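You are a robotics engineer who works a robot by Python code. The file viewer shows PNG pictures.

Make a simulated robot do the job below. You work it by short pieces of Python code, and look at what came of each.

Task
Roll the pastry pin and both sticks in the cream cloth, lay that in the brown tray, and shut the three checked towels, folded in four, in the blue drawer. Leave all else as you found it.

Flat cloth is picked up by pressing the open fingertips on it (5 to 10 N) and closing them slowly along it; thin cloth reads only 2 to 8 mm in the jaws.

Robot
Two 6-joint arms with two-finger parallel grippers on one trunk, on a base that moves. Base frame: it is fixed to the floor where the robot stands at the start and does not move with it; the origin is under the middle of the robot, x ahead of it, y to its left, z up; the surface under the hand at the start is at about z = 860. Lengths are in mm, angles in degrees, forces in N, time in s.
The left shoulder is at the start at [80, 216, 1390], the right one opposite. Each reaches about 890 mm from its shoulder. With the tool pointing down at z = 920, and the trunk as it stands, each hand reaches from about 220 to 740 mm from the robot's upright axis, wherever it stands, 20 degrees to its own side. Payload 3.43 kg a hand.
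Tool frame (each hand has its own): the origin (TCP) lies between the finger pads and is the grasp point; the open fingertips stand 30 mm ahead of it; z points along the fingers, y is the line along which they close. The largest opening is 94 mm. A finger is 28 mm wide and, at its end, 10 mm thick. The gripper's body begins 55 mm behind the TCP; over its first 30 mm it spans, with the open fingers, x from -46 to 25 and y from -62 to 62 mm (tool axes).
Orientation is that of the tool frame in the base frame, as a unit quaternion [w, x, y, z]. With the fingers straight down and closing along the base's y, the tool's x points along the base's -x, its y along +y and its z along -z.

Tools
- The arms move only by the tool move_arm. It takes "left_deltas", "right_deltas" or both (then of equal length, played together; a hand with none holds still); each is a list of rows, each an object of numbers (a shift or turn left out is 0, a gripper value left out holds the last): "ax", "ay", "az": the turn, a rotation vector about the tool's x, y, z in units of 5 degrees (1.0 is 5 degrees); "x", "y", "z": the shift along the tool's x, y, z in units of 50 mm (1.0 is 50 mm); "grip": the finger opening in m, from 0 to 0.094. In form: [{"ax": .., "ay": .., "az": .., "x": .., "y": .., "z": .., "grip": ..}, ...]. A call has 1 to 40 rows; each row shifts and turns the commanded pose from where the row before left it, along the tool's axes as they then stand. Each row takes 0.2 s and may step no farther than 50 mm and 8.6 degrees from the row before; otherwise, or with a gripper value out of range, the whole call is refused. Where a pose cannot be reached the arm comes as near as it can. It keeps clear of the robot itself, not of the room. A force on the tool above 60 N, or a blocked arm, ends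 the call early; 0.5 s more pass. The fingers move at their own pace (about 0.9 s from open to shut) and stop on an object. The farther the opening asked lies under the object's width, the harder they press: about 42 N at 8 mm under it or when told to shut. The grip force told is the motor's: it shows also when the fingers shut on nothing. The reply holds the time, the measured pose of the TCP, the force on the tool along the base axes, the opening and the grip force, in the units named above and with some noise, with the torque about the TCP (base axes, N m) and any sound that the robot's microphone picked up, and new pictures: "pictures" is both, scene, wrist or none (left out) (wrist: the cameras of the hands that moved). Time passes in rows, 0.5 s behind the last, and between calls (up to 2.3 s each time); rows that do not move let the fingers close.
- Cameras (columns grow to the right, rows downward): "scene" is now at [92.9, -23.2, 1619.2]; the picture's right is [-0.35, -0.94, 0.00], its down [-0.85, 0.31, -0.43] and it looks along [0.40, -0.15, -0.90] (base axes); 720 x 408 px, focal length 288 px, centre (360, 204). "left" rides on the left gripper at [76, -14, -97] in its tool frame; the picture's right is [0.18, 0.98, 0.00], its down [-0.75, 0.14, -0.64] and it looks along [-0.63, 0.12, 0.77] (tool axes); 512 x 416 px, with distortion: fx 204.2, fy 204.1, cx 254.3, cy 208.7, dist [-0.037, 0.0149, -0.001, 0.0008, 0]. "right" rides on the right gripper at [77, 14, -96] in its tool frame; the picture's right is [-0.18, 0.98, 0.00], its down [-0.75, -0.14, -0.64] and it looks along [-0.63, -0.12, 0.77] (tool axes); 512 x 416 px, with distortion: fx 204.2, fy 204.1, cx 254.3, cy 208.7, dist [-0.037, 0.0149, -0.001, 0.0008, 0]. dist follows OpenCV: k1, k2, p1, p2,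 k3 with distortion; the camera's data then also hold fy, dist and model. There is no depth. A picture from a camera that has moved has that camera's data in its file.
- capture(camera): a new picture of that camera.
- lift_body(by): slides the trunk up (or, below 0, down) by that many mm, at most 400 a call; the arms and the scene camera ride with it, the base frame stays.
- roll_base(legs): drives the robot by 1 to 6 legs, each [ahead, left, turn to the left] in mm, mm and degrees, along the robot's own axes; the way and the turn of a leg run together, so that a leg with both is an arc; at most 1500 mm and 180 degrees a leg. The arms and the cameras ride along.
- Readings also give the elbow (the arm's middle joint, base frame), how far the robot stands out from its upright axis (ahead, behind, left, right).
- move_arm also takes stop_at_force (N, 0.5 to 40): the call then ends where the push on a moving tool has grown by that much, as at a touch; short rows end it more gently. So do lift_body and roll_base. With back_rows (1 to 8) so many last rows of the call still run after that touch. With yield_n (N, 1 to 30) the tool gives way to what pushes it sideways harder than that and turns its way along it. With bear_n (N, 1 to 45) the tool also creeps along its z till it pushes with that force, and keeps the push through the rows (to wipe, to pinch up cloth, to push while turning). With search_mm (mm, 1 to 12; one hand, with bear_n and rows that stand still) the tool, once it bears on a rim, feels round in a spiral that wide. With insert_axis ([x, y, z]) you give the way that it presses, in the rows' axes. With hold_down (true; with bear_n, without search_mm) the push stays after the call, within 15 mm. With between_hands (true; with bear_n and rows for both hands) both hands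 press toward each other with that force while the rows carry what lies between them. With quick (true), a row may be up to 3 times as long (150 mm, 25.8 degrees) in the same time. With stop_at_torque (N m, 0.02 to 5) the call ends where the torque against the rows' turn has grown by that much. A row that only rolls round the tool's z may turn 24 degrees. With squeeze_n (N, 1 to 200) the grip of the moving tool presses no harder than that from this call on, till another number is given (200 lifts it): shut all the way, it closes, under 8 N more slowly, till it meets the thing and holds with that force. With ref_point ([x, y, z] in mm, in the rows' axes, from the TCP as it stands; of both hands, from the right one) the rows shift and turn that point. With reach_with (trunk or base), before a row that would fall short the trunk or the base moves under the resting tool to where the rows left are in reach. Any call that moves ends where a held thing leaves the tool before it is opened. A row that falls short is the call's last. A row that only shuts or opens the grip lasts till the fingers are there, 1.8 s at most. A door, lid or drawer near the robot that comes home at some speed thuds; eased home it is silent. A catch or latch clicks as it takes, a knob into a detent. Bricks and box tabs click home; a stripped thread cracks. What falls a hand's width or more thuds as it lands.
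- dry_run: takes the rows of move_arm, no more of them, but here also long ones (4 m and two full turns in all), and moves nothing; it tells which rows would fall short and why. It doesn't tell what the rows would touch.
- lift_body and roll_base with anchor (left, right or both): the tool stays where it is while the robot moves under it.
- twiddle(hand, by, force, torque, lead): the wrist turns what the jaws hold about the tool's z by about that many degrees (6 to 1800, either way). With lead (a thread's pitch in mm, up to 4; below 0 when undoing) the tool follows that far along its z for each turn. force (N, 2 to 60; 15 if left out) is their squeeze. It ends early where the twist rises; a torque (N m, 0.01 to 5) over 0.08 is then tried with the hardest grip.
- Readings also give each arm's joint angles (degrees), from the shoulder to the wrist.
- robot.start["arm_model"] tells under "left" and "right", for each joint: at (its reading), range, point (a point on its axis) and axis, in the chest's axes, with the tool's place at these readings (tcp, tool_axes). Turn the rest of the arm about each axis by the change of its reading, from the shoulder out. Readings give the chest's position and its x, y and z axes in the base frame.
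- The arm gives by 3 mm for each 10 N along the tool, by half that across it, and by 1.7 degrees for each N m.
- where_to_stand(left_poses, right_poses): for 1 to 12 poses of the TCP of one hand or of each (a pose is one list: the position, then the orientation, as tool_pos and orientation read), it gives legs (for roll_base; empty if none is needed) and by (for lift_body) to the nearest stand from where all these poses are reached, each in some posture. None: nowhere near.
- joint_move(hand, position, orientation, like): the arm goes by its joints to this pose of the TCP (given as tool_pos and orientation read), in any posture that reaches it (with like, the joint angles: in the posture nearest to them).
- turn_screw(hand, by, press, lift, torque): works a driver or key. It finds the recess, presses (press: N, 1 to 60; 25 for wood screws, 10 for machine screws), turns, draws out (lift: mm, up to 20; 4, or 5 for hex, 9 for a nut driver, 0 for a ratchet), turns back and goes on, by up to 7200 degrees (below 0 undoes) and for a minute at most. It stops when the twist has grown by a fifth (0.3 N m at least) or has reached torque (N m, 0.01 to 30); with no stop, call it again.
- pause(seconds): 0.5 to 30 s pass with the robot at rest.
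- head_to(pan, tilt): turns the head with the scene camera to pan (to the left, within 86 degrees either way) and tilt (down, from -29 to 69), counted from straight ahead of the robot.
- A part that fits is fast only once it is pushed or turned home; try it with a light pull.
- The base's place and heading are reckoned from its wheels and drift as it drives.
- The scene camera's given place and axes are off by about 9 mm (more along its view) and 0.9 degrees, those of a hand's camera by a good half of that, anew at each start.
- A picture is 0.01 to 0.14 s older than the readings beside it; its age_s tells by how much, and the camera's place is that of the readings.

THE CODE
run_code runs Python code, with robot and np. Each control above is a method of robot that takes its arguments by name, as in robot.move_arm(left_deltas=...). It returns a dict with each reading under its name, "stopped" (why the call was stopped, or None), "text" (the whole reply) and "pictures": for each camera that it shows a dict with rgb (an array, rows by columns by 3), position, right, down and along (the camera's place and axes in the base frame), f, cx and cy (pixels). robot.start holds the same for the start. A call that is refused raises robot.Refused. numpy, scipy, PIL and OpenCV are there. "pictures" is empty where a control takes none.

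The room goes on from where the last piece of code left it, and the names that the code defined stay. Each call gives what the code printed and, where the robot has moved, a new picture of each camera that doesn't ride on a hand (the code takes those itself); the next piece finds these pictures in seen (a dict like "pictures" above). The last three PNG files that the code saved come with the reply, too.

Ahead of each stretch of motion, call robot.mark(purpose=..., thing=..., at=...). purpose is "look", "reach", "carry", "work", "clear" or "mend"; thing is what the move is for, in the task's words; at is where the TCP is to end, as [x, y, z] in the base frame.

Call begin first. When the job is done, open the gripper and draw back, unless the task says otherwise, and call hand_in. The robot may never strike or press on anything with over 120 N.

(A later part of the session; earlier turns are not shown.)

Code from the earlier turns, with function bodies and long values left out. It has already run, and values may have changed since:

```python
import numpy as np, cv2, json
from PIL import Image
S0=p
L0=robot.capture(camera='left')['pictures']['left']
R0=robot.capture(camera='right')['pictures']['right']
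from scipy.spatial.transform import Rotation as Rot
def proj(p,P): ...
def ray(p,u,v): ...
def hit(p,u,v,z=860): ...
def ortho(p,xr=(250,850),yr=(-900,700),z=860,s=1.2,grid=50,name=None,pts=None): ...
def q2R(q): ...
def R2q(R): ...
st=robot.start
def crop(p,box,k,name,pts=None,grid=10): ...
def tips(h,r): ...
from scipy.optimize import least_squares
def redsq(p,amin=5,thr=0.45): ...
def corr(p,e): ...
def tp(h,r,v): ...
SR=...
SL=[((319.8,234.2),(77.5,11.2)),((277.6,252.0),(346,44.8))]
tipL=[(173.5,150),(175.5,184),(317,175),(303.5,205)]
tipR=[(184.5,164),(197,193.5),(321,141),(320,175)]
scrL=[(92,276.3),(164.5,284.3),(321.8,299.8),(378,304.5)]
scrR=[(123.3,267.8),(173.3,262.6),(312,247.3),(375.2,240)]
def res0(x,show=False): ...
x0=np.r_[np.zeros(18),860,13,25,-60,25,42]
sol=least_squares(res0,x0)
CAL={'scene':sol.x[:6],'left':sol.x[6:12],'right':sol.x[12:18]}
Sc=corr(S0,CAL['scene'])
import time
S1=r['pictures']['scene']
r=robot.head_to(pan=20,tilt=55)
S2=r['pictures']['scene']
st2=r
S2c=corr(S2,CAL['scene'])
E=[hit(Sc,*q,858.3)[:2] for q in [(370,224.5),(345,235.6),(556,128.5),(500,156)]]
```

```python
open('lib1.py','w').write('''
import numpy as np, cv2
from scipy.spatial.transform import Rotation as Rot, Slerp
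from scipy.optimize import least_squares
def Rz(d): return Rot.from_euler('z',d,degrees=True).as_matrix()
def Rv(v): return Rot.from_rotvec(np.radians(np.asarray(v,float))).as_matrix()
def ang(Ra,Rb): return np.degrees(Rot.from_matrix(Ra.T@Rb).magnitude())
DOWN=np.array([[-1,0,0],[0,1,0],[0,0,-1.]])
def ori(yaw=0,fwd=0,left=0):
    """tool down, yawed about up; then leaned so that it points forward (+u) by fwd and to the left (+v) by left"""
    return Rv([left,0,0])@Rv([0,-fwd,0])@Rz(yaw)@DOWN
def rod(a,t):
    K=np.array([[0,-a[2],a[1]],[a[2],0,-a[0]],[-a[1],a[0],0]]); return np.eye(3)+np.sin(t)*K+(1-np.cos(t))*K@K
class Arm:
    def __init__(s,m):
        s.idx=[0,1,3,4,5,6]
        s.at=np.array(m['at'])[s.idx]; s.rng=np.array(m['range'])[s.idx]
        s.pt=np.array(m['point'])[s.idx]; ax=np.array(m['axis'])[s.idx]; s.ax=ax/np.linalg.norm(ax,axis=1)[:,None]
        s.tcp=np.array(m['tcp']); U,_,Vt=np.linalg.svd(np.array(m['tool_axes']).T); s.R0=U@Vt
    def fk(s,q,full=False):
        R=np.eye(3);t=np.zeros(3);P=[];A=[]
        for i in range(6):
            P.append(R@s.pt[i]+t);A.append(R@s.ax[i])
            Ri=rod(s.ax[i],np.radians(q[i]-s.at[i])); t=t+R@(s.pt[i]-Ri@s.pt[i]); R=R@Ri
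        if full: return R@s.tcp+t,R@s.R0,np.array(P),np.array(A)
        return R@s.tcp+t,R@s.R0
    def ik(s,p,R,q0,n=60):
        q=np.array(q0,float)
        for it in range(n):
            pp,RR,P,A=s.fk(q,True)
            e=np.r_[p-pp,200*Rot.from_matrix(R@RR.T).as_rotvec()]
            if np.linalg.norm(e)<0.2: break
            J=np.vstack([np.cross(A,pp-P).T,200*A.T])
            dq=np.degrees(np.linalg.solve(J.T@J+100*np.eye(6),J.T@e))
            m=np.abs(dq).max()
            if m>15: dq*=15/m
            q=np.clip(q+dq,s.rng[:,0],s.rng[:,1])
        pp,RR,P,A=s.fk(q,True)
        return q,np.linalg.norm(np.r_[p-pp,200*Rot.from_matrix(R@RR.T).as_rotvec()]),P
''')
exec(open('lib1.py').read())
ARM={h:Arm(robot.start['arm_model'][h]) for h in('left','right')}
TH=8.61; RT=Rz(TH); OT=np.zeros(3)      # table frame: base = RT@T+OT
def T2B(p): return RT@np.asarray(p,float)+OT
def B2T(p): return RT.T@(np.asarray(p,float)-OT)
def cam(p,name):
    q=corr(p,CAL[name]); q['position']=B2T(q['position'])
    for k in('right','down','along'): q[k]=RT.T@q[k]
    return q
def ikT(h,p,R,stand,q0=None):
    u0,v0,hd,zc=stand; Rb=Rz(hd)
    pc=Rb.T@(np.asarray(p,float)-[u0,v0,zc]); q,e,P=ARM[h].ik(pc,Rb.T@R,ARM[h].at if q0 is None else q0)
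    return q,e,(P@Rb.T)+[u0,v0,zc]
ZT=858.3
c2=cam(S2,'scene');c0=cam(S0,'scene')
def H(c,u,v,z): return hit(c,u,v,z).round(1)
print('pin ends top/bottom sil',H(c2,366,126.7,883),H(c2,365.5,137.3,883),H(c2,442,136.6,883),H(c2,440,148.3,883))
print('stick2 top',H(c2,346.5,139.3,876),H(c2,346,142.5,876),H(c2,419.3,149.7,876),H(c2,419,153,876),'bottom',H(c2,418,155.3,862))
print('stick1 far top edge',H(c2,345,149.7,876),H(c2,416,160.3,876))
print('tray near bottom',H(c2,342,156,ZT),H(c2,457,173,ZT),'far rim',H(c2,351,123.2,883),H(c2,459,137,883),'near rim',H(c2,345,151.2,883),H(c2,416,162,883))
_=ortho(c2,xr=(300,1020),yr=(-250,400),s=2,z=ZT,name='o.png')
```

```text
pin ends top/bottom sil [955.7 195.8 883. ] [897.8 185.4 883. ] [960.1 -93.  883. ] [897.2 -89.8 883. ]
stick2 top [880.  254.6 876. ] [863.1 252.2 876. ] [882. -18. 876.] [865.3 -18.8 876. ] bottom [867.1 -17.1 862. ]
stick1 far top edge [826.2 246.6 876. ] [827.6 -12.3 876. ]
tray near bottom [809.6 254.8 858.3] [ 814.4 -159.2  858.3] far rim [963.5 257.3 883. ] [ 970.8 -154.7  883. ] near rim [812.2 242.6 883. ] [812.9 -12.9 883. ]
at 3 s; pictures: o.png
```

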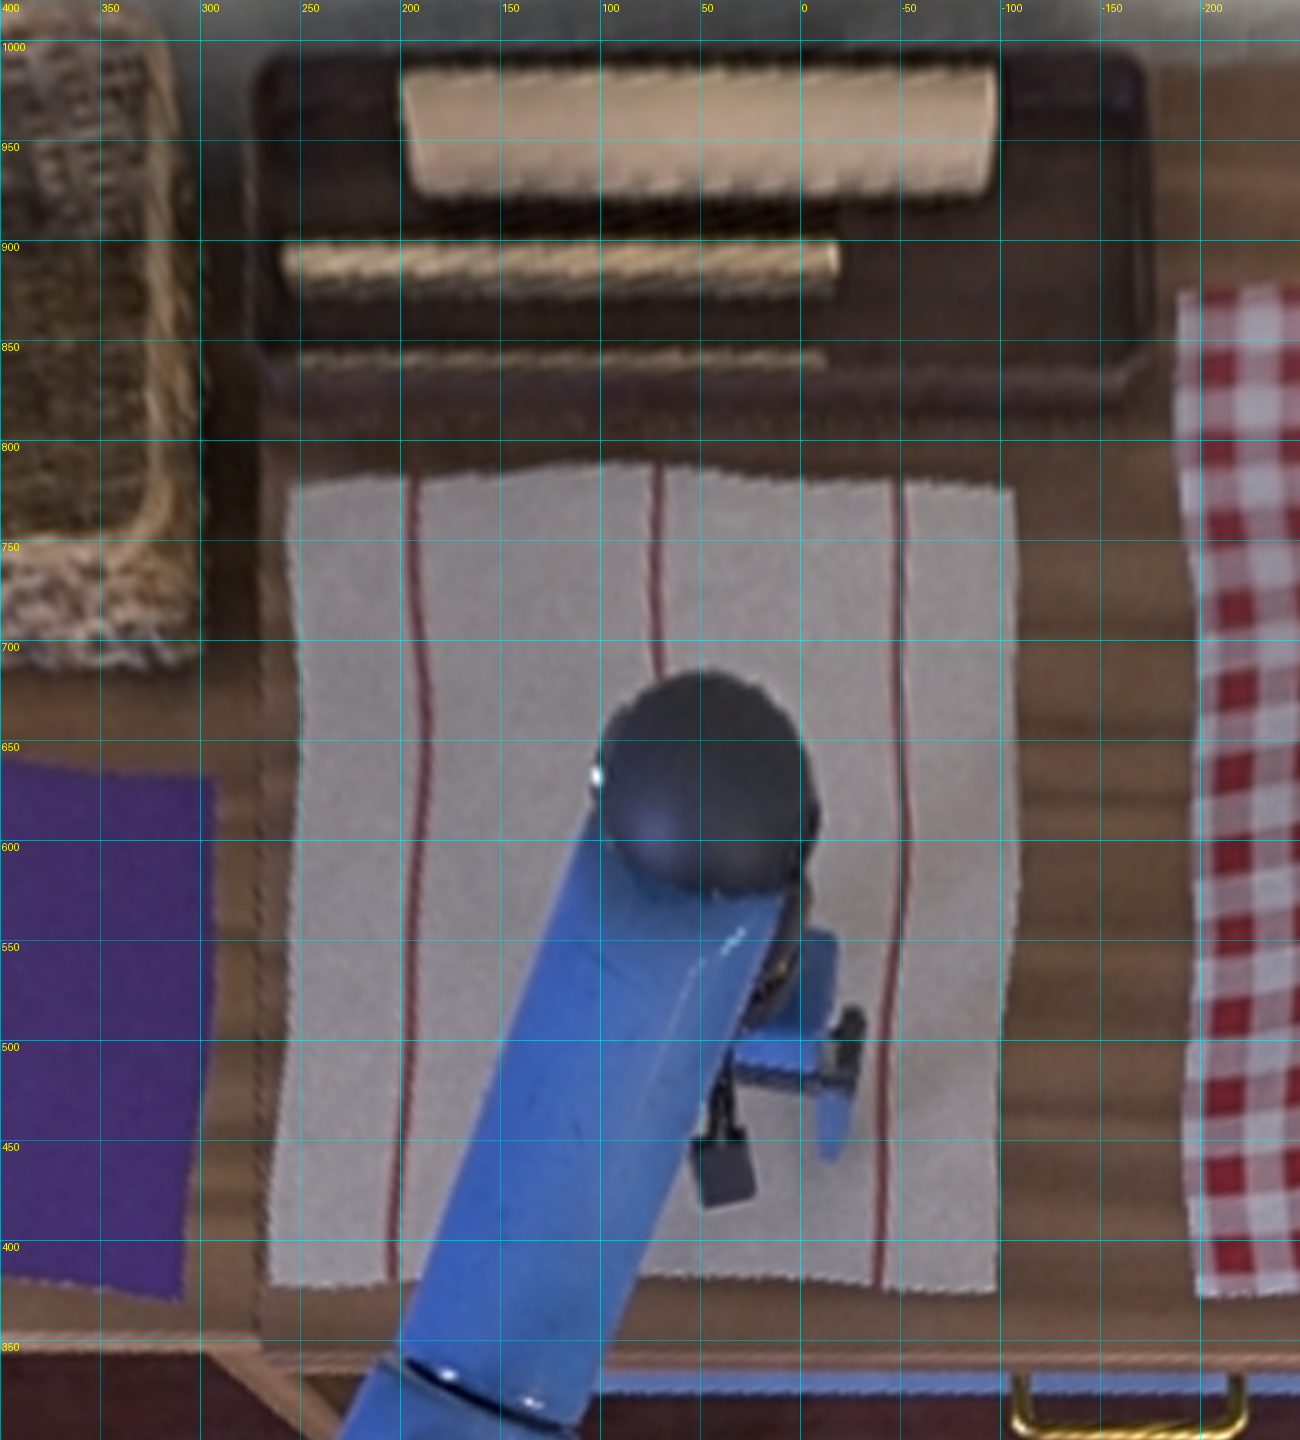

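```python
np.set_printoptions(suppress=True,linewidth=170)
def chk(stand,L):
    for nm,h,p,R in L:
        q,e,P=ikT(h,p,R,stand); print(' %-14s %-5s err %5.1f'%(nm,h,e),q.round(0),'elbow',P[2].round(0))
YL=-90;YR=90
for zc in (1250,1330):
    print('fetch',zc); chk((150,-110,0,zc),[('stick1','left',(820,117,893),ori(YL)),('sticks','left',(846,117,893),ori(YL)),('pin0','left',(928,50,903),ori(YL,0)),('pin15','left',(922,50,903),ori(YL,15)),('pin20','left',(921,50,902),ori(YL,20)),('pin up','left',(915,50,960),ori(YL,20)),('place','left',(620,76,890),ori(YL)),('Rrest','right',(560,-300,960),ori(0,20))])
for zc in (1330,1390,1440):
    print('roll',zc)
    L=[('pinchL','left',(760,176,889),ori(YL)),('pinchR','right',(760,-24,889),ori(YR))]
    for u in (600,500):
      for f in(-28,28): L+=[('L %d %d'%(u,f),'left',(u,146,900),ori(YL,f)),('R %d %d'%(u,f),'right',(u,6,900),ori(YR,f))]
    chk((150,-110,0,zc),L)
```

```text
fetch 1250
 stick1         left  err   0.0 [   1.   45.   67.   -0. -111.  -91.] elbow [ 510.  111. 1018.]
 sticks         left  err   0.0 [   1.   50.   56.   -0. -106.  -91.] elbow [ 531.  111. 1045.]
 pin0           left  err  25.7 [ -5.  70.  17.  -0. -86. -85.] elbow [ 583.   78. 1164.]
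 pin15          left  err   0.0 [ -5.  56.  44.  -1. -85. -85.] elbow [ 551.   78. 1081.]
 pin20          left  err   0.2 [ -5.  51.  53.  -2. -84. -85.] elbow [ 535.   78. 1053.]
 pin up         left  err   0.1 [ -5.  53.  60.  -2. -93. -85.] elbow [ 540.   78. 1061.]
 place          left  err  94.9 [  -4.   16.  118.   -0. -115.  -86.] elbow [364.  95. 912.]
 Rrest          right err  90.6 [  -6.    7.  146.   -3. -115.    4.] elbow [ 309. -318.  895.]
fetch 1330
 stick1         left  err   0.0 [  1.  42.  57.  -0. -99. -91.] elbow [ 500.  111. 1087.]
 sticks         left  err   0.0 [  1.  49.  44.  -0. -93. -91.] elbow [ 527.  111. 1120.]
 pin0           left  err  43.0 [ -5.  69.   8.  -0. -73. -85.] elbow [ 580.   78. 1232.]
 pin15          left  err   0.1 [ -5.  60.  23.  -1. -68. -85.] elbow [ 560.   77. 1179.]
 pin20          left  err   0.0 [ -5.  51.  38.  -2. -70. -85.] elbow [ 535.   78. 1133.]
 pin up         left  err   0.1 [ -5.  49.  53.  -2. -82. -85.] elbow [ 528.   79. 1122.]
 place          left  err  15.6 [  -4.    9.  109.   -0. -115.  -86.] elbow [323.  99. 978.]
 Rrest          right err   0.0 [  -6.   -6.  138.   -2. -112.    4.] elbow [ 232. -325.  966.]
roll 1330
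 pinchL         left  err   0.0 [   8.   31.   75.   -0. -106.  -98.] elbow [ 448.  135. 1040.]
 pinchR         right err   0.1 [-30.  47.  47.   0. -94. -60.] elbow [ 482. -182. 1111.]
 L 600 -28      left  err 135.4 [   5.   21.   93.   -4. -115.  -97.] elbow [ 396.  120. 1007.]
 R 600 -28      right err  30.8 [ -35.   38.   61.   19. -115.  -48.] elbow [ 436. -179. 1068.]
 L 600 28       left  err   0.0 [  8.  -9. 127.   4. -90. -97.] elbow [208. 102. 967.]
 R 600 28       right err   0.0 [-50.  14.  99. -21. -95. -45.] elbow [ 309. -230.  988.]
 L 500 -28      left  err 181.8 [   6.    8.  116.   -6. -115. -100.] elbow [315. 114. 976.]
 R 500 -28      right err  67.6 [ -42.   24.   85.   24. -115.  -36.] elbow [ 366. -203. 1016.]
 L 500 28       left  err   0.0 [  13.  -26.  140.    6.  -86. -102.] elbow [105.  77. 989.]
 R 500 28       right err   0.0 [ -62.    6.  111.  -25. -101.  -36.] elbow [ 264. -261.  973.]
roll 1390
 pinchL         left  err   0.0 [  8.  30.  66.  -0. -96. -98.] elbow [ 443.  134. 1096.]
 pinchR         right err   0.0 [-30.  51.  28.   0. -79. -60.] elbow [ 496. -174. 1192.]
 L 600 -28      left  err  72.8 [   5.   19.   83.   -3. -115.  -96.] elbow [ 381.  119. 1059.]
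 R 600 -28      right err   0.1 [ -35.   39.   49.   17. -110.  -52.] elbow [ 439. -177. 1132.]
 L 600 28       left  err   0.0 [  8. -12. 118.   4. -78. -98.] elbow [ 192.  100. 1028.]
 R 600 28       right err   0.0 [-50.  12.  91. -21. -85. -41.] elbow [ 302. -239. 1044.]
 L 500 -28      left  err 104.2 [   6.    3.  105.   -4. -115.  -98.] elbow [ 288.  112. 1031.]
 R 500 -28      right err  17.0 [ -42.   23.   76.   21. -115.  -41.] elbow [ 359. -208. 1071.]
 L 500 28       left  err   0.0 [  13.  -28.  130.    6.  -74. -103.] elbow [  93.   74. 1054.]
 R 500 28       right err   0.0 [-62.   3. 102. -25. -92. -31.] elbow [ 257. -274. 1031.]
roll 1440
 pinchL         left  err   0.0 [  8.  31.  55.  -0. -87. -98.] elbow [ 448.  135. 1150.]
 pinchR         right err  17.0 [-30.  50.  22.   0. -71. -60.] elbow [ 491. -177. 1235.]
 L 600 -28      left  err  23.8 [   5.   18.   73.   -3. -115.  -96.] elbow [ 379.  119. 1108.]
 R 600 -28      right err   0.0 [-35.  44.  30.  16. -97. -56.] elbow [ 456. -165. 1204.]
 L 600 28       left  err   0.0 [  8. -13. 110.   4. -69. -99.] elbow [ 187.   99. 1078.]
 R 600 28       right err   0.0 [-50.  12.  83. -22. -77. -38.] elbow [ 300. -240. 1093.]
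 L 500 -28      left  err  51.4 [   6.    2.   95.   -4. -115.  -98.] elbow [ 280.  111. 1079.]
 R 500 -28      right err   0.0 [ -42.   23.   66.   20. -110.  -45.] elbow [ 361. -207. 1122.]
 L 500 28       left  err   0.1 [  13.  -28.  121.    7.  -65. -104.] elbow [  93.   74. 1104.]
 R 500 28       right err   0.0 [-62.   3.  94. -25. -84. -28.] elbow [ 255. -277. 1080.]
at 3 s; pictures: none, as the robot has not moved
```

```python
open('lib2.py','w').write('''
from scipy.interpolate import PchipInterpolator
HS=('left','right')
def upd(r):
    global ST
    ST=r; return r
def pose(h,r=None):
    r=r or ST
    return B2T(r[h+'_tool_pos']),RT.T@q2R(r[h+'_orientation'])
def stand(r=None):
    r=r or ST
    c=B2T(r['chest position']); a=RT.T@np.array(r['chest axes'][0])
    return (c[0],c[1],np.degrees(np.arctan2(a[1],a[0])),c[2])
def jq(h): return np.array(ST[h+'_joint angles'])[[0,1,3,4,5,6]]
def show(r=None):
    r=r or ST
    for h in HS:
        p,R=pose(h,r)
        print(h,'p',p.round(1),'z',R[:,2].round(2),'y',R[:,1].round(2),'w',r[h+'_width'],'gf',r[h+'_gripper_force'],'F',(RT.T@np.array(r[h+'_ft_force'])).round(1),'q',np.round(r[h+'_joint angles']).astype(int)[[0,1,3,4,5,6]])
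    extra=[l for l in r['text'].split('\\n') if not l.startswith(('left_','right_','clock','trunk travel','robot x','stands out','chest ','head pan'))]
    print('stand',np.round(stand(r),1),'t',r['clock'],'stopped',r['stopped'],extra)
def W(p=None,R=None,g=None): return (None if p is None else np.array(p,float),R,g)
def plan(left=None,right=None,v=40,w=7.5,n=None,ease=True,start=None,lin=False):
    """smooth rows through waypoints (table frame); hands with equally many waypoints pass them together"""
    K={}
    for h,wp in(('left',left),('right',right)):
        if not wp: continue
        p,R=(start or {}).get(h) or pose(h); g=GRIP[h]; L=[(p,R,g)]
        for a,b,c in wp:
            p=p if a is None else a; R=R if b is None else b; g=g if c is None else c; L.append((p,R,g))
        K[h]=L
    cost={h:np.array([max(np.linalg.norm(b[0]-a[0])/v,ang(a[1],b[1])/w,abs(b[2]-a[2])/25,0.05) for a,b in zip(L,L[1:])]) for h,L in K.items()}
    if len(K)==2 and len(K['left'])==len(K['right']):
        c=np.maximum(cost['left'],cost['right']); cost={h:c for h in K}
    tot=max(c.sum() for c in cost.values())
    N=n or int(np.ceil(tot+(1.5 if ease else 0)))
    while True:
        sp=np.ones(N)
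        if ease and N>=4: sp[0]=sp[-1]=0.45; sp[1]=sp[-2]=0.85
        s=np.cumsum(sp)/sp.sum(); out={}; ok=True
        for h,L in K.items():
            t=np.r_[0,np.cumsum(cost[h])]/cost[h].sum()
            I=(lambda y:(lambda x:np.array([np.interp(x,t,c) for c in np.atleast_2d(np.array(y).T)]).T)) if lin else (lambda y:PchipInterpolator(t,np.array(y).reshape(len(t),-1)))
            P=I([a[0] for a in L])(s); Rm=Rot.from_matrix([a[1] for a in L]).mean().as_matrix()
            V=I([Rot.from_matrix(a[1]@Rm.T).as_rotvec() for a in L])(s)
            G=np.interp(s,t,[a[2] for a in L])
            Q=[(L[0][0],L[0][1],L[0][2])]+[(P[i],Rot.from_rotvec(V[i]).as_matrix()@Rm,G[i]) for i in range(N)]
            for a,b in zip(Q,Q[1:]):
                if np.linalg.norm(b[0]-a[0])>49.5 or ang(a[1],b[1])>8.5: ok=False
            out[h]=Q
        if ok: return out
        N+=1
def join(*pls):
    out={}
    for pl in pls:
        n=len(next(iter(pl.values())))-1; m=max([len(q) for q in out.values()]+[1])
        for h in HS:
            if h in pl: out[h]=out.get(h,[pl[h][0]]*m)+pl[h][1:]
            elif h in out: out[h]=out[h]+[out[h][-1]]*n
    return out
def ends(pl): return {h:(Q[-1][0],Q[-1][1]) for h,Q in pl.items()}
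def rows(Q):
    out=[]
    for a,b in zip(Q,Q[1:]):
        d=a[1].T@(b[0]-a[0])/50; t=np.degrees(Rot.from_matrix(a[1].T@b[1]).as_rotvec())/5
        row=dict(x=d[0],y=d[1],z=d[2],ax=t[0],ay=t[1],az=t[2]); row={k:round(float(x),5) for k,x in row.items() if abs(x)>2e-5}
        if abs(b[2]-a[2])>1e-6: row['grip']=float(np.clip(b[2],0,94))/1000
        out.append(row or {'x':0.0})
    return out
def check(pl,std=None,verbose=True):
    ok=True
    for h,Q in pl.items():
        q=jq(h); qs=[]; es=[]; el=[]
        for p,R,g in Q:
            q,e,P=ikT(h,p,R,std or stand(),q); qs.append(q); es.append(e); el.append(P[2])
        qs=np.array(qs); es=np.array(es); el=np.array(el)
        low=min((p+R@np.array([x,y,z]))[2] for p,R,g in Q for x,y,z in [(a*13,b*(g/2+10),30) for a in(-1,1) for b in(-1,1)]+[(a,b,-55) for a in(-46,25) for b in(-62,62)]+[(100,0,-97)])
        if es.max()>1.5: ok=False
        if verbose or es.max()>1.5: print(' check',h,'rows',len(Q)-1,'err %.1f@%d'%(es.max(),es.argmax()),'min',qs.min(0).round(0),'max',qs.max(0).round(0),'dq %.0f'%np.abs(np.diff(qs,axis=0)).max(),'elbow zmin %.0f'%el[:,2].min(),'lowest %.1f'%low)
    return ok
def run(pl,force=False,quiet=False,**kw):
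    if not check(pl,verbose=not quiet) and not force: raise RuntimeError('out of reach')
    R={h:rows(Q) for h,Q in pl.items()}; n=len(next(iter(R.values())))
    for i in range(0,n,40):
        r=upd(robot.move_arm(**{h+'_deltas':x[i:i+40] for h,x in R.items()},**kw))
        if r['stopped']: break
    for h,Q in pl.items():
        GRIP[h]=Q[-1][2]; CMD[h]=(Q[-1][0],Q[-1][1]) if not r['stopped'] else pose(h)
    if not quiet or r['stopped']: show()
    return r
def grip(left=None,right=None,extra=0,**kw):
    a={}
    for h,g in(('left',left),('right',right)):
        if g is not None: a[h+'_deltas']=[{'grip':g/1000}]+[{'x':0.0}]*extra; GRIP[h]=g
    r=upd(robot.move_arm(**a,**kw)); show(); return r
def mark(purpose,thing,p=None):
    if p is None: robot.mark(purpose=purpose,thing=thing)
    else: robot.mark(purpose=purpose,thing=thing,at=[round(float(x),1) for x in T2B(p)])
def snap(name):
    c=cam(robot.capture(camera=name)['pictures'][name],name); PICS.append((name,c,ST)); return c
def big(c,name,k=2,flip=False):
    I=Image.fromarray(c['rgb']); I=I.resize((int(I.width*k),int(I.height*k)),Image.LANCZOS); I.save(name)
def drive(u,v,hd=0,**kw):
    u0,v0,h0,_=stand(); d=Rz(-h0)@np.array([u-u0,v-v0,0]); t=hd-h0
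    if abs(t)>0.3:
        a=np.radians(t); d=Rz(-t/2)@d*(a/2)/np.sin(a/2)
    r=upd(robot.roll_base(legs=[[float(d[0]),float(d[1]),float(t)]],**kw)); show(); return r
''')
exec(open('lib2.py').read())
GRIP={'left':94.,'right':94.};CMD={};PICS=[]
upd(st2); show()
pl=plan(left=[W((475,45,925),ori(-14)),W((580,165,1005),ori(-90-8.6,0),76)],right=[W((450,-335,1010),ori(-8.6,25))])
check(pl)
print(robot.dry_run(left_deltas=rows(pl['left']),right_deltas=rows(pl['right']))['text'])
```

```text
left p [459.5  35.  892.1] z [ 0.  0. -1.] y [0.15 0.99 0.  ] w 94.1 gf 0.0 F [0.  0.1 0. ] q [ -17    6  102    0 -108   17]
right p [ 425.3 -330.6  925.5] z [ 0.  0. -1.] y [0.15 0.99 0.  ] w 94.1 gf 0.1 F [ 0.1 -0.1  0. ] q [   7    8  106    0 -114   -7]
stand [   0.3   -0.    -8.6 1390.1] t 3.4 stopped None []
 check left rows 14 err 36.4@11 min [ -17.    6.   98.   -0. -115.  -94.] max [   4.   24.  105.    0. -108.   17.] dq 10 elbow zmin 1033 lowest 862.0
 check right rows 14 err 0.1@3 min [   7.    4.  106.    0. -114.   -7.] max [  11.    8.  124.    8. -104.   -7.] dq 2 elbow zmin 1031 lowest 895.5
left hand would fall short: row 3, 4, 5, 6, 7, 8, 9, 11, 13 (row 3: joint 5 at its end (1 is at the shoulder); short by 7.0 mm and 2.0 degrees; the last pose is in reach with the trunk moved by 50.0 mm; with reach_with the robot looks for a place from which the rows are in reach)
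at 3 s; pictures: scene
```

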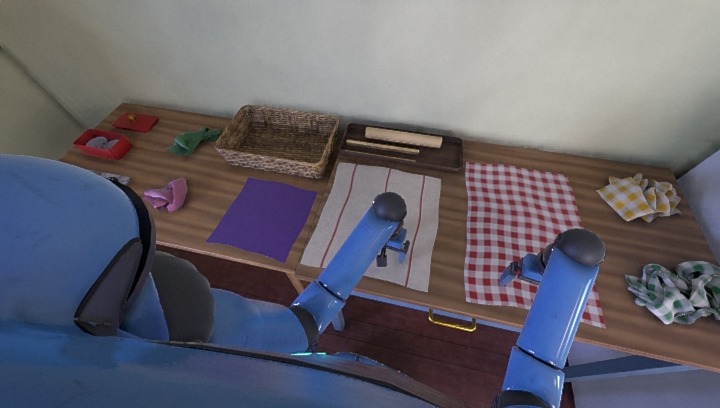

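```python
Rb=Rz(-TH)
pl=plan(left=[W(Rb@np.array([470,110,925]),Rb@ori(-8,5)),W(Rb@np.array([630,197,1020]),Rb@ori(-90,12),80)],right=[W(Rb@np.array([470,-268,1010]),Rb@ori(0,25))])
mark('reach','both sticks',(846,117,893))
run(pl)
drive(148,-80,0)
r=upd(robot.lift_body(by=-50)); show()
cS=snap('scene'); cL=snap('left')
big(cL,'a.png')
_=ortho(cS,xr=(300,1020),yr=(-450,400),s=1.6,z=ZT,name='o.png')
_=ortho(cL,xr=(760,1000),yr=(-150,300),s=3,z=876,grid=20,name='b.png')
```

```text
check left rows 14 err 0.1@14 min [ -17.    6.   90.   -1. -111.  -88.] max [  -2.   30.  107.    1. -108.   17.] dq 9 elbow zmin 1033 lowest 862.0
 check right rows 14 err 0.1@3 min [   7.   -0.  106.    0. -114.   -8.] max [  10.    8.  129.    4. -104.   -7.] dq 2 elbow zmin 1028 lowest 895.5
left p [ 652.8  100.9 1020.6] z [ 0.2  -0.03 -0.98] y [ 0.97 -0.14  0.21] w 79.9 gf 0.0 F [-0.1 -2.1 -0.5] q [  -2   30   90    0 -108  -88]
right p [ 424.4 -335.2 1010.2] z [ 0.42 -0.06 -0.91] y [ 0.15  0.99 -0.  ] w 94.1 gf 0.0 F [ 0.3  0.8 -3.9] q [  10    0  129    4 -104   -8]
stand [   0.1    0.1   -8.6 1390.1] t 6.7 stopped None ["left joints allow a turn about the tool's z of: [80.0, -260.0]", "right joints allow a turn about the tool's z of: [180.0, -160.0]"]
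left p [ 783.   112.6 1019.2] z [ 0.2  -0.   -0.98] y [ 0.98 -0.    0.2 ] w 79.9 gf 0.0 F [ 0.7 -0.4  0.8] q [  -2   30   89    0 -108  -88]
right p [ 620.  -351.8 1009.1] z [ 0.42 -0.   -0.91] y [0. 1. 0.] w 94.1 gf 0.0 F [-0.3  1.4 -3.3] q [  10    0  128    4 -104   -8]
stand [ 152.4  -81.5   -0.3 1390.1] t 8.6 stopped None []
left p [781.  113.6 970.5] z [ 0.2  -0.   -0.98] y [ 0.98 -0.    0.2 ] w 79.9 gf 0.1 F [0.9 0.7 2.2] q [  -2   30   90    0 -108  -88]
right p [ 618.1 -351.2  960.6] z [ 0.42 -0.   -0.91] y [0. 1. 0.] w 94.1 gf 0.0 F [ 0.1  0.6 -1.7] q [  10    0  128    4 -104   -8]
stand [ 149.6  -80.2   -0.4 1340. ] t 9.8 stopped None []
at 10 s; pictures: scene, a.png, o.png, b.png
```

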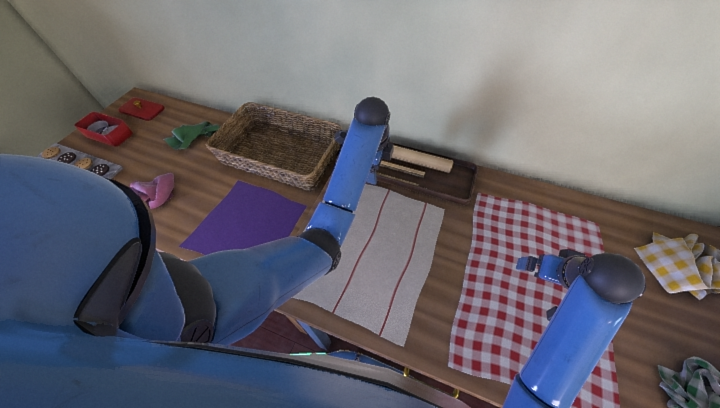

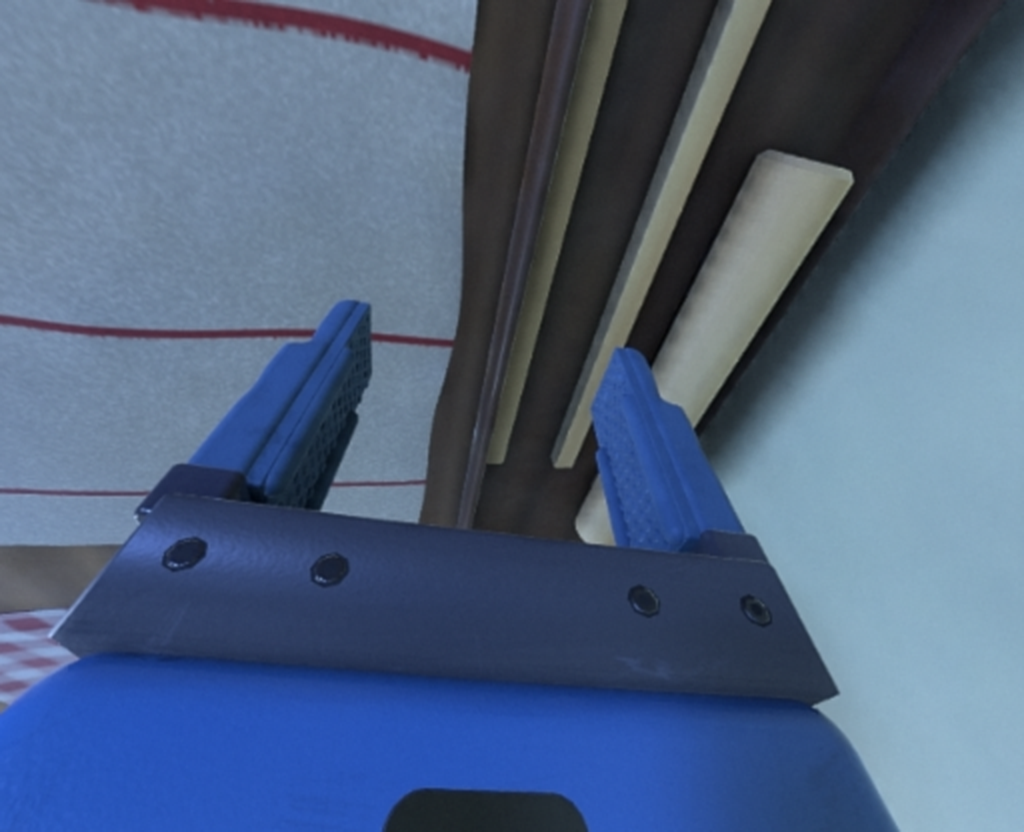

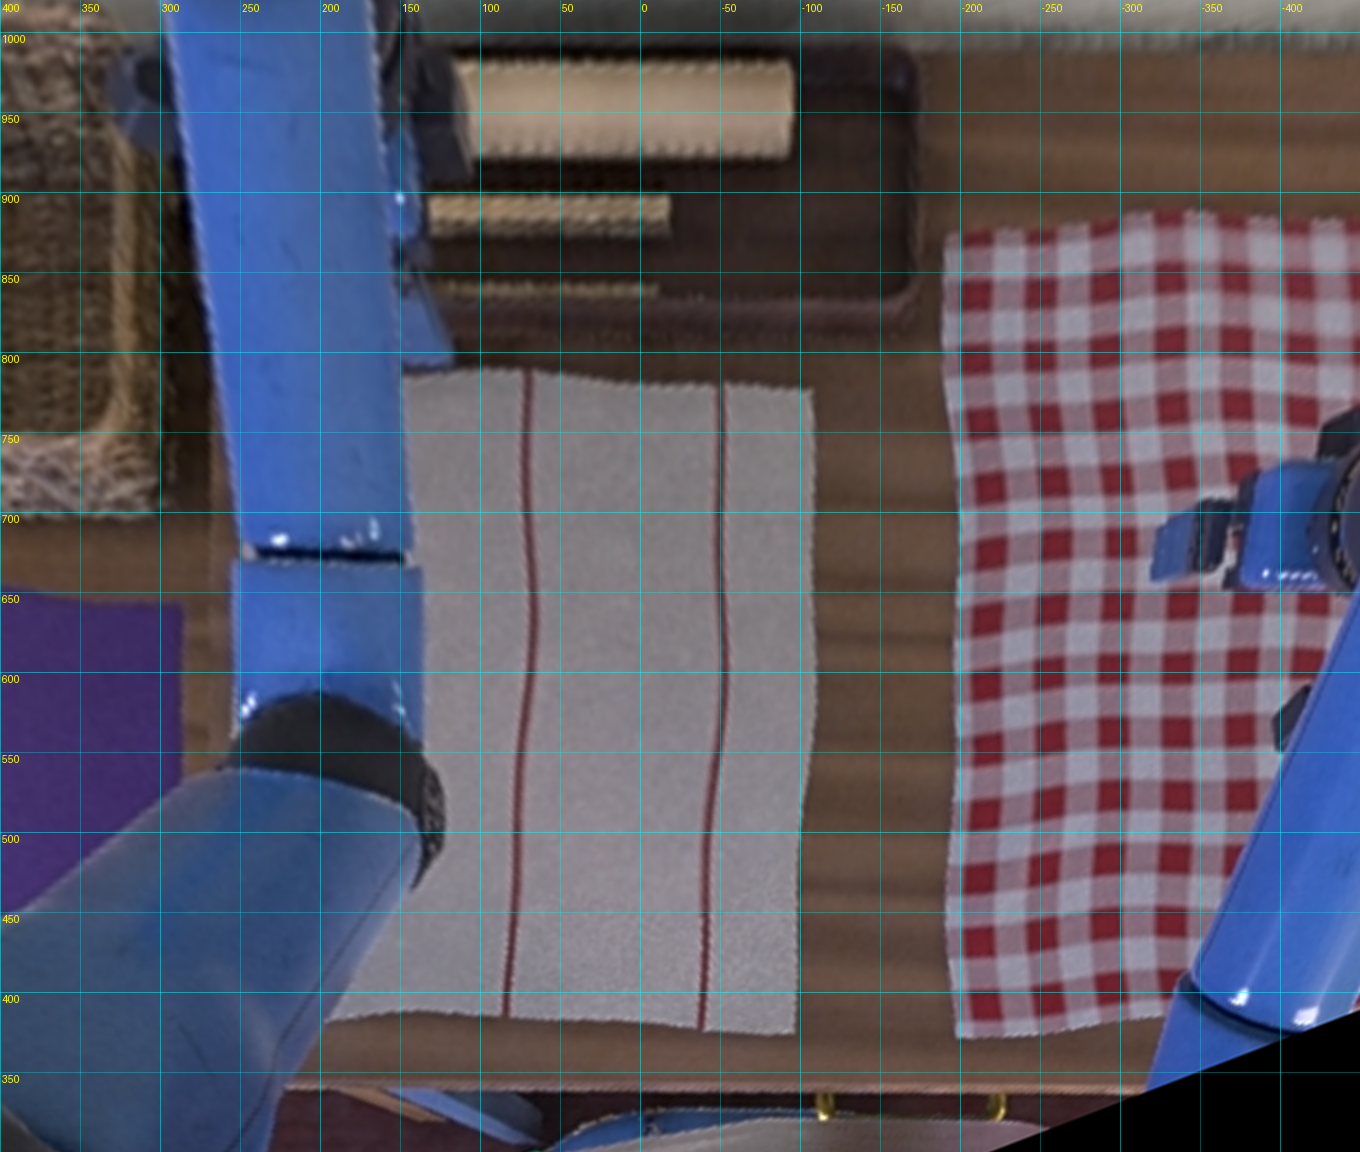

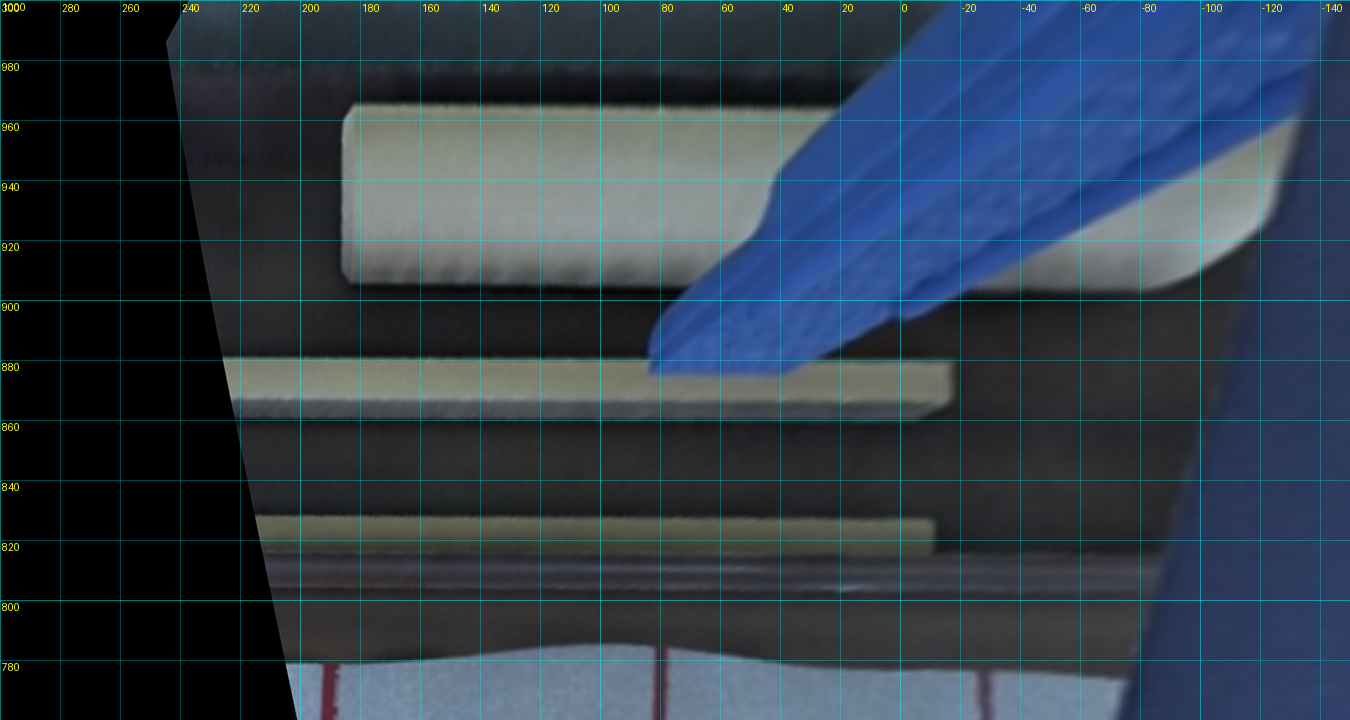

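```python
pl=plan(left=[W((833,117,925),ori(-90,0),14)],v=25)
run(pl)
cL2=snap('left'); big(cL2,'a.png'); print(cL2['position'].round(1),cL['position'].round(1))
_=ortho(cL2,xr=(780,980),yr=(-60,260),s=4.5,z=876,grid=20,name='b.png')
```

```text
check left rows 5 err 0.0@4 min [  -2.   30.   55.   -0. -108.  -88.] max [  -1.   45.   89.   -0. -100.  -88.] dq 9 elbow zmin 1046 lowest 895.0
left p [832.6 116.6 924.4] z [ 0. -0. -1.] y [ 1. -0.  0.] w 14.4 gf 0.0 F [ 0.1  0.1 -0.3] q [  -1   45   55    0 -100  -88]
right p [ 617.9 -351.1  960.2] z [ 0.42 -0.   -0.91] y [ 0.  1. -0.] w 94.1 gf 0.0 F [ 0.1  0.7 -1.7] q [  10    0  128    4 -104   -8]
stand [ 149.5  -80.    -0.3 1340. ] t 11.3 stopped None ["left joints allow a turn about the tool's z of: [80.0, -260.0]"]
[ 825.1  190.5 1014. ] [ 755.3  187.8 1056.5]
at 11 s; pictures: scene, a.png, b.png
```

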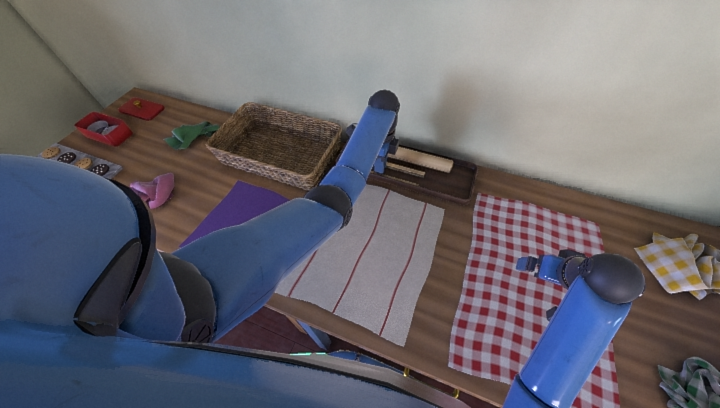

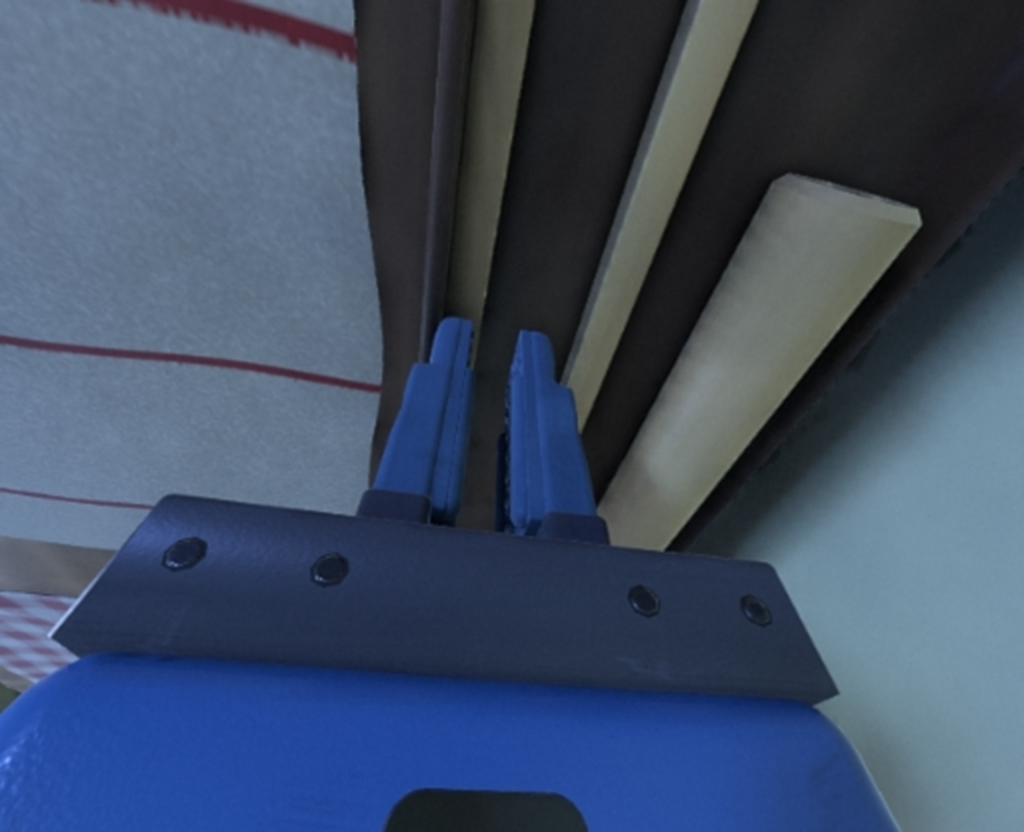

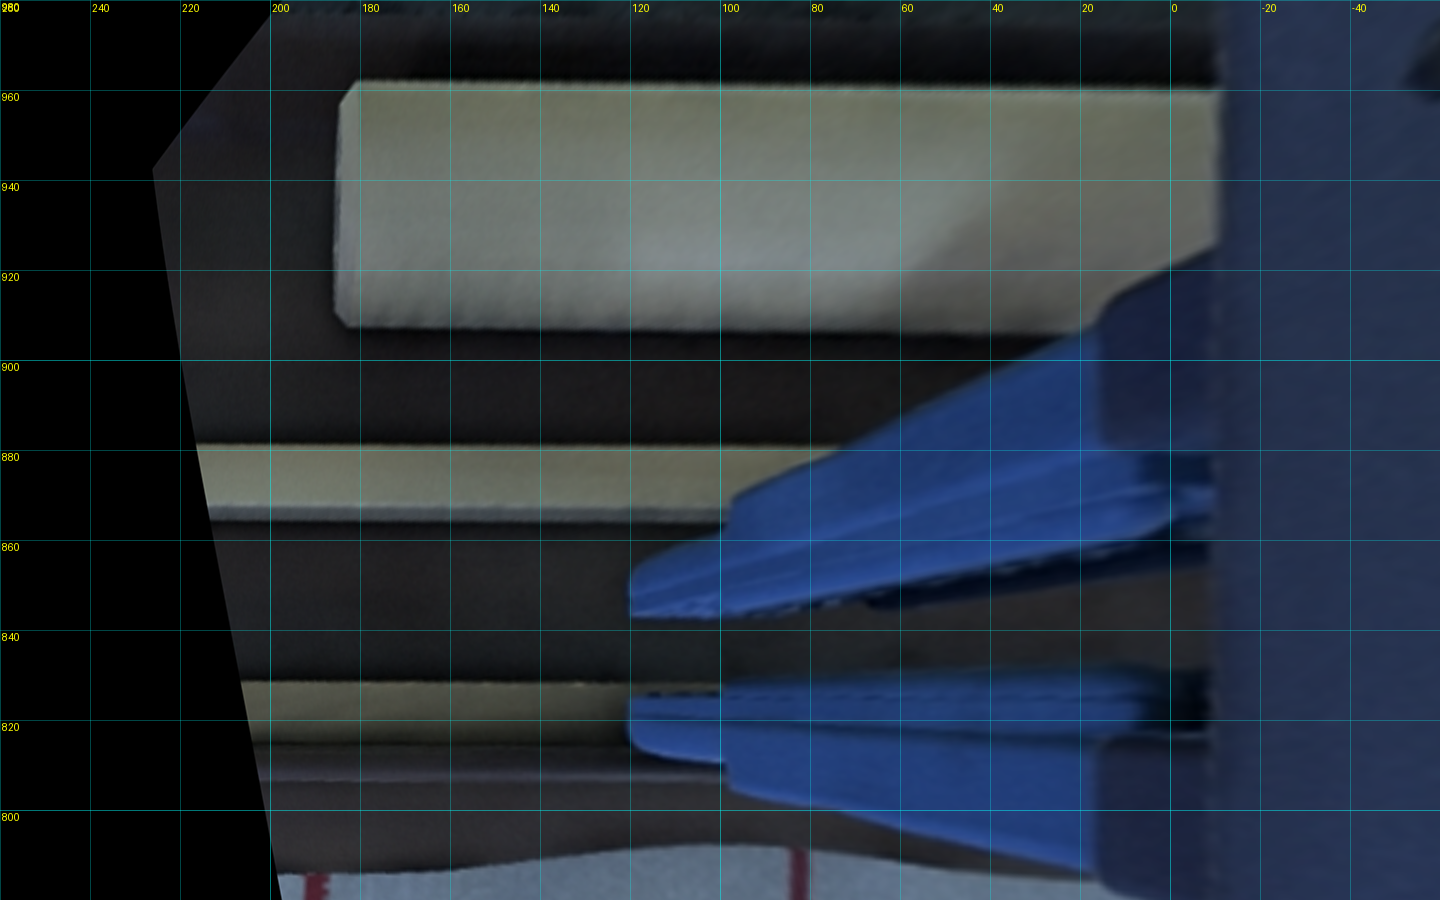

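```python
mark('work','near stick: slide it off the tray wall',(865,117,906))
pl=plan(left=[W((833.5,117,908.5),ori(-90,4))],v=12)
run(pl,quiet=True)
pl=plan(left=[W()],n=3)
r=run(pl,bear_n=6)
p,R=pose('left')
pl=plan(left=[W(p+[31,0,0])],v=7)
r=run(pl,bear_n=6)
cL3=snap('left'); big(cL3,'a.png')
_=ortho(cL3,xr=(780,980),yr=(-60,260),s=4.5,z=876,grid=20,name='b.png')
```

```text
check left rows 3 err 0.0@1 min [ -1.  42.  58.  -0. -96. -88.] max [ -1.  42.  58.  -0. -96. -88.] dq 0 elbow zmin 1096 lowest 878.0
left p [833.6 117.2 908.7] z [ 0.07  0.   -1.  ] y [ 1.   -0.    0.07] w 14.4 gf 0.0 F [-0.6  0.5  6.1] q [ -1  42  57   0 -96 -88]
right p [ 617.1 -351.1  960.5] z [ 0.42 -0.   -0.91] y [0. 1. 0.] w 94.1 gf 0.0 F [ 0.5  0.4 -1.7] q [  10    0  128    4 -104   -8]
stand [ 148.4  -80.2   -0.3 1340.1] t 13.1 stopped None ["left joints allow a turn about the tool's z of: [80.0, -260.0]"]
 check left rows 6 err 0.2@2 min [ -1.  42.  42.  -0. -96. -88.] max [ -1.  50.  57.  -0. -88. -88.] dq 3 elbow zmin 1097 lowest 877.6
left p [863.9 116.4 908.7] z [ 0.06  0.   -1.  ] y [ 1.   -0.    0.06] w 14.4 gf 0.5 F [-3.8 -1.6  5.8] q [ -1  50  42   0 -89 -88]
right p [ 617.1 -351.3  960.5] z [ 0.42 -0.   -0.91] y [0. 1. 0.] w 94.1 gf 0.1 F [ 0.6  0.3 -1.7] q [  10    0  128    4 -104   -8]
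stand [ 148.3  -80.4   -0.3 1340. ] t 14.7 stopped None ["left joints allow a turn about the tool's z of: [80.0, -260.0]"]
at 15 s; pictures: scene, a.png, b.png
```

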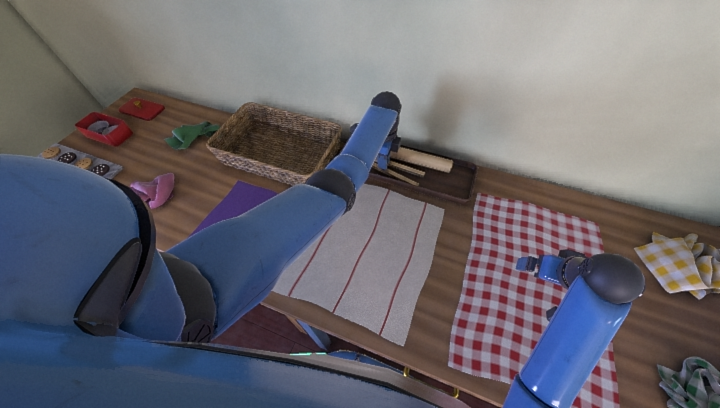

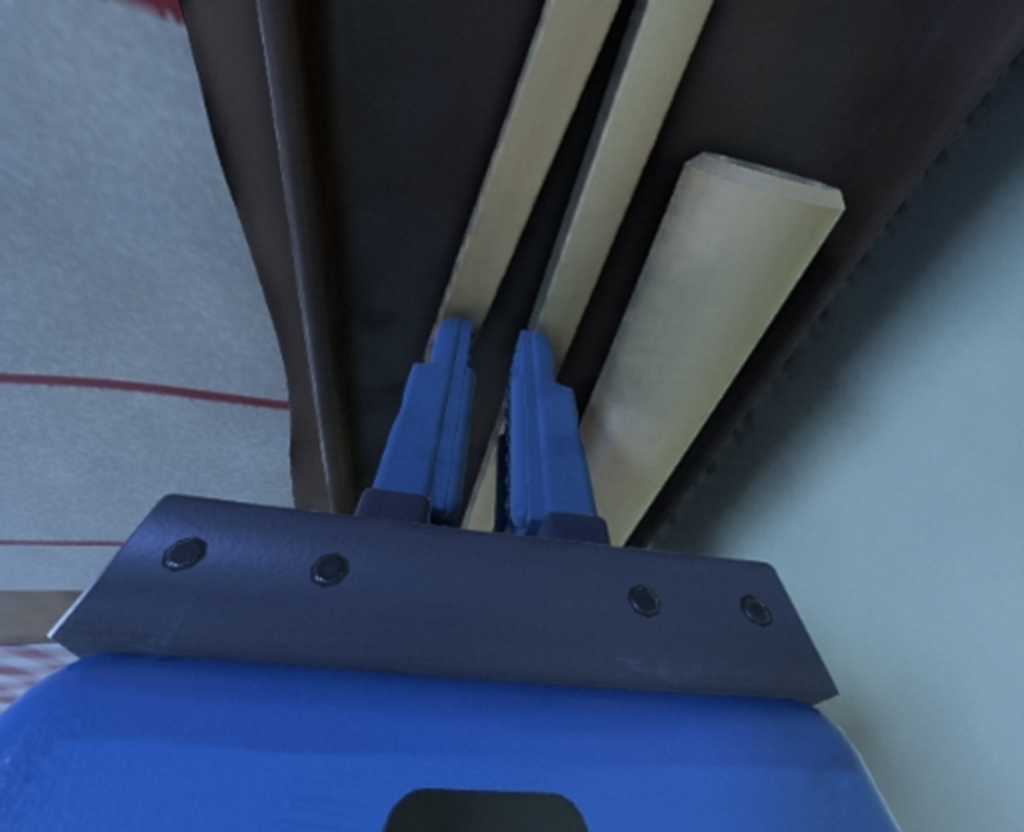

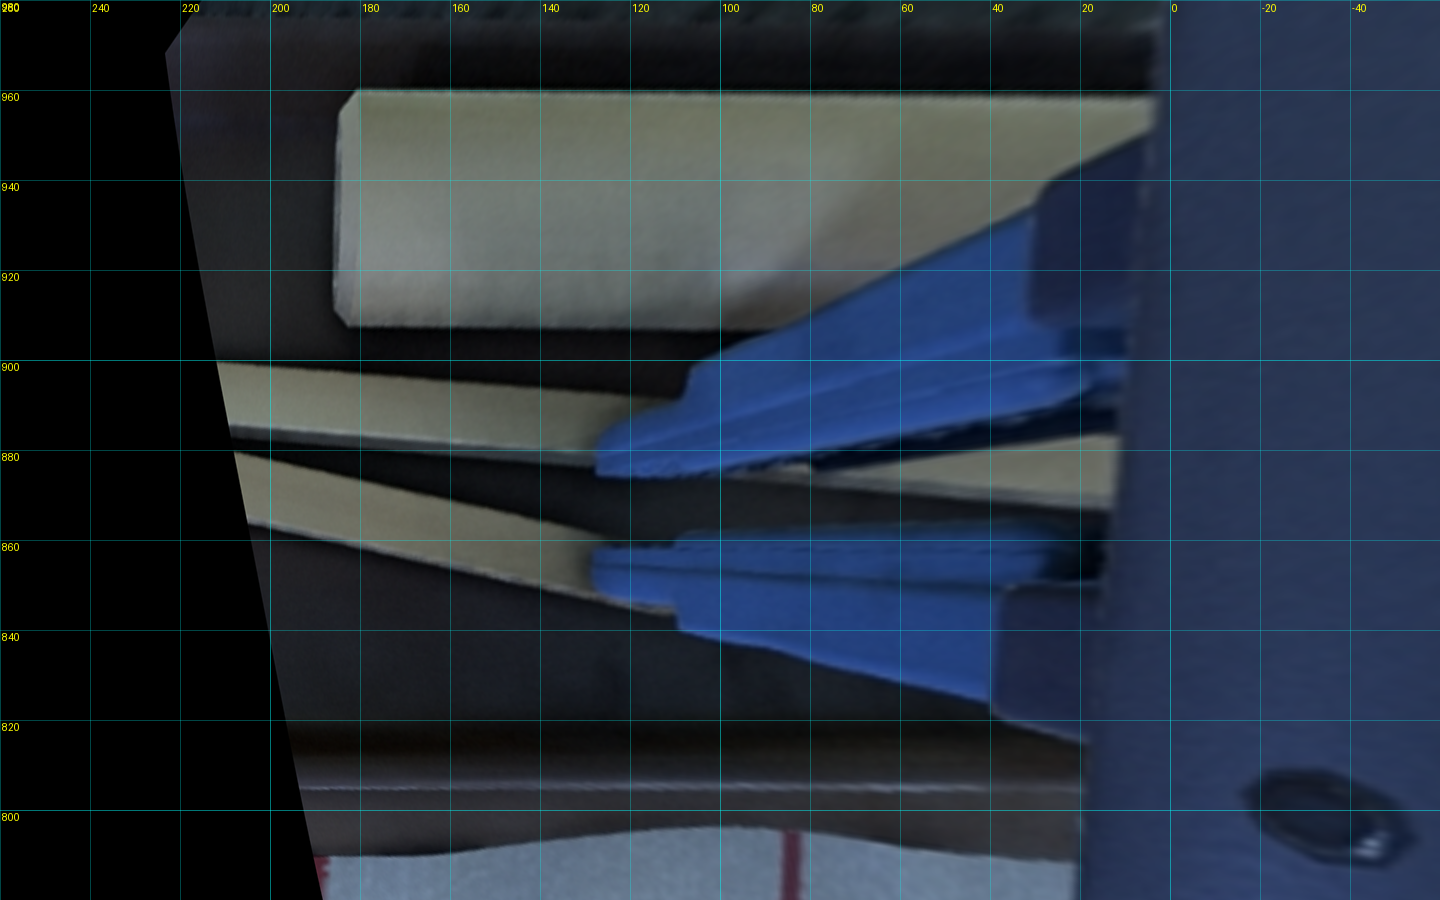

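```python
mark('reach','both sticks',(863.5,106,896.5))
a=plan(left=[W((863.7,114,916),ori(-90,2),20),W((863.3,106,915),ori(-90,0),58)],n=4,ease=False)
b=plan(left=[W()],n=1,start=ends(a)); 
GRIP['left']=58; b=plan(left=[W((863.3,106,914)),W((863.3,106,896.5))],v=6,start=ends(a)); GRIP['left']=14
r=run(join(a,b),stop_at_force=10,squeeze_n=16)
c=snap('left'); big(c,'a.png')
if not r['stopped']:
    grip(left=0)
    c=snap('left'); big(c,'b.png')
```

```text
check left rows 9 err 0.2@2 min [ -2.  50.  28.  -0. -90. -88.] max [ -1.  56.  42.  -0. -84. -87.] dq 3 elbow zmin 1138 lowest 866.5
left p [864.8 106.4 896. ] z [ 0.01 -0.   -1.  ] y [1.   0.   0.01] w 58.3 gf 0.0 F [ 0.2 -0.2  7.4] q [ -2  56  27   0 -84 -87]
right p [ 616.9 -351.2  960.7] z [ 0.42 -0.   -0.91] y [0. 1. 0.] w 94.1 gf 0.1 F [ 0.4  0.5 -2.7] q [  10    0  128    4 -104   -8]
stand [ 148.   -80.4   -0.3 1340.2] t 17.0 stopped None ["left joints allow a turn about the tool's z of: [80.0, -260.0]"]
left p [864.5 106.6 895.7] z [-0.  0. -1.] y [ 1.  0. -0.] w 27.1 gf 13.1 F [-3.2 -0.8  6.7] q [ -2  57  25   0 -83 -87]
right p [ 616.8 -351.3  960.7] z [ 0.42 -0.   -0.91] y [0. 1. 0.] w 94.1 gf 0.0 F [ 0.5  0.5 -3. ] q [  10    0  128    4 -104   -8]
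stand [ 147.8  -80.3   -0.3 1340. ] t 22.1 stopped None ["left joints allow a turn about the tool's z of: [80.0, -260.0]"]
at 22 s; pictures: scene, a.png, b.png
```

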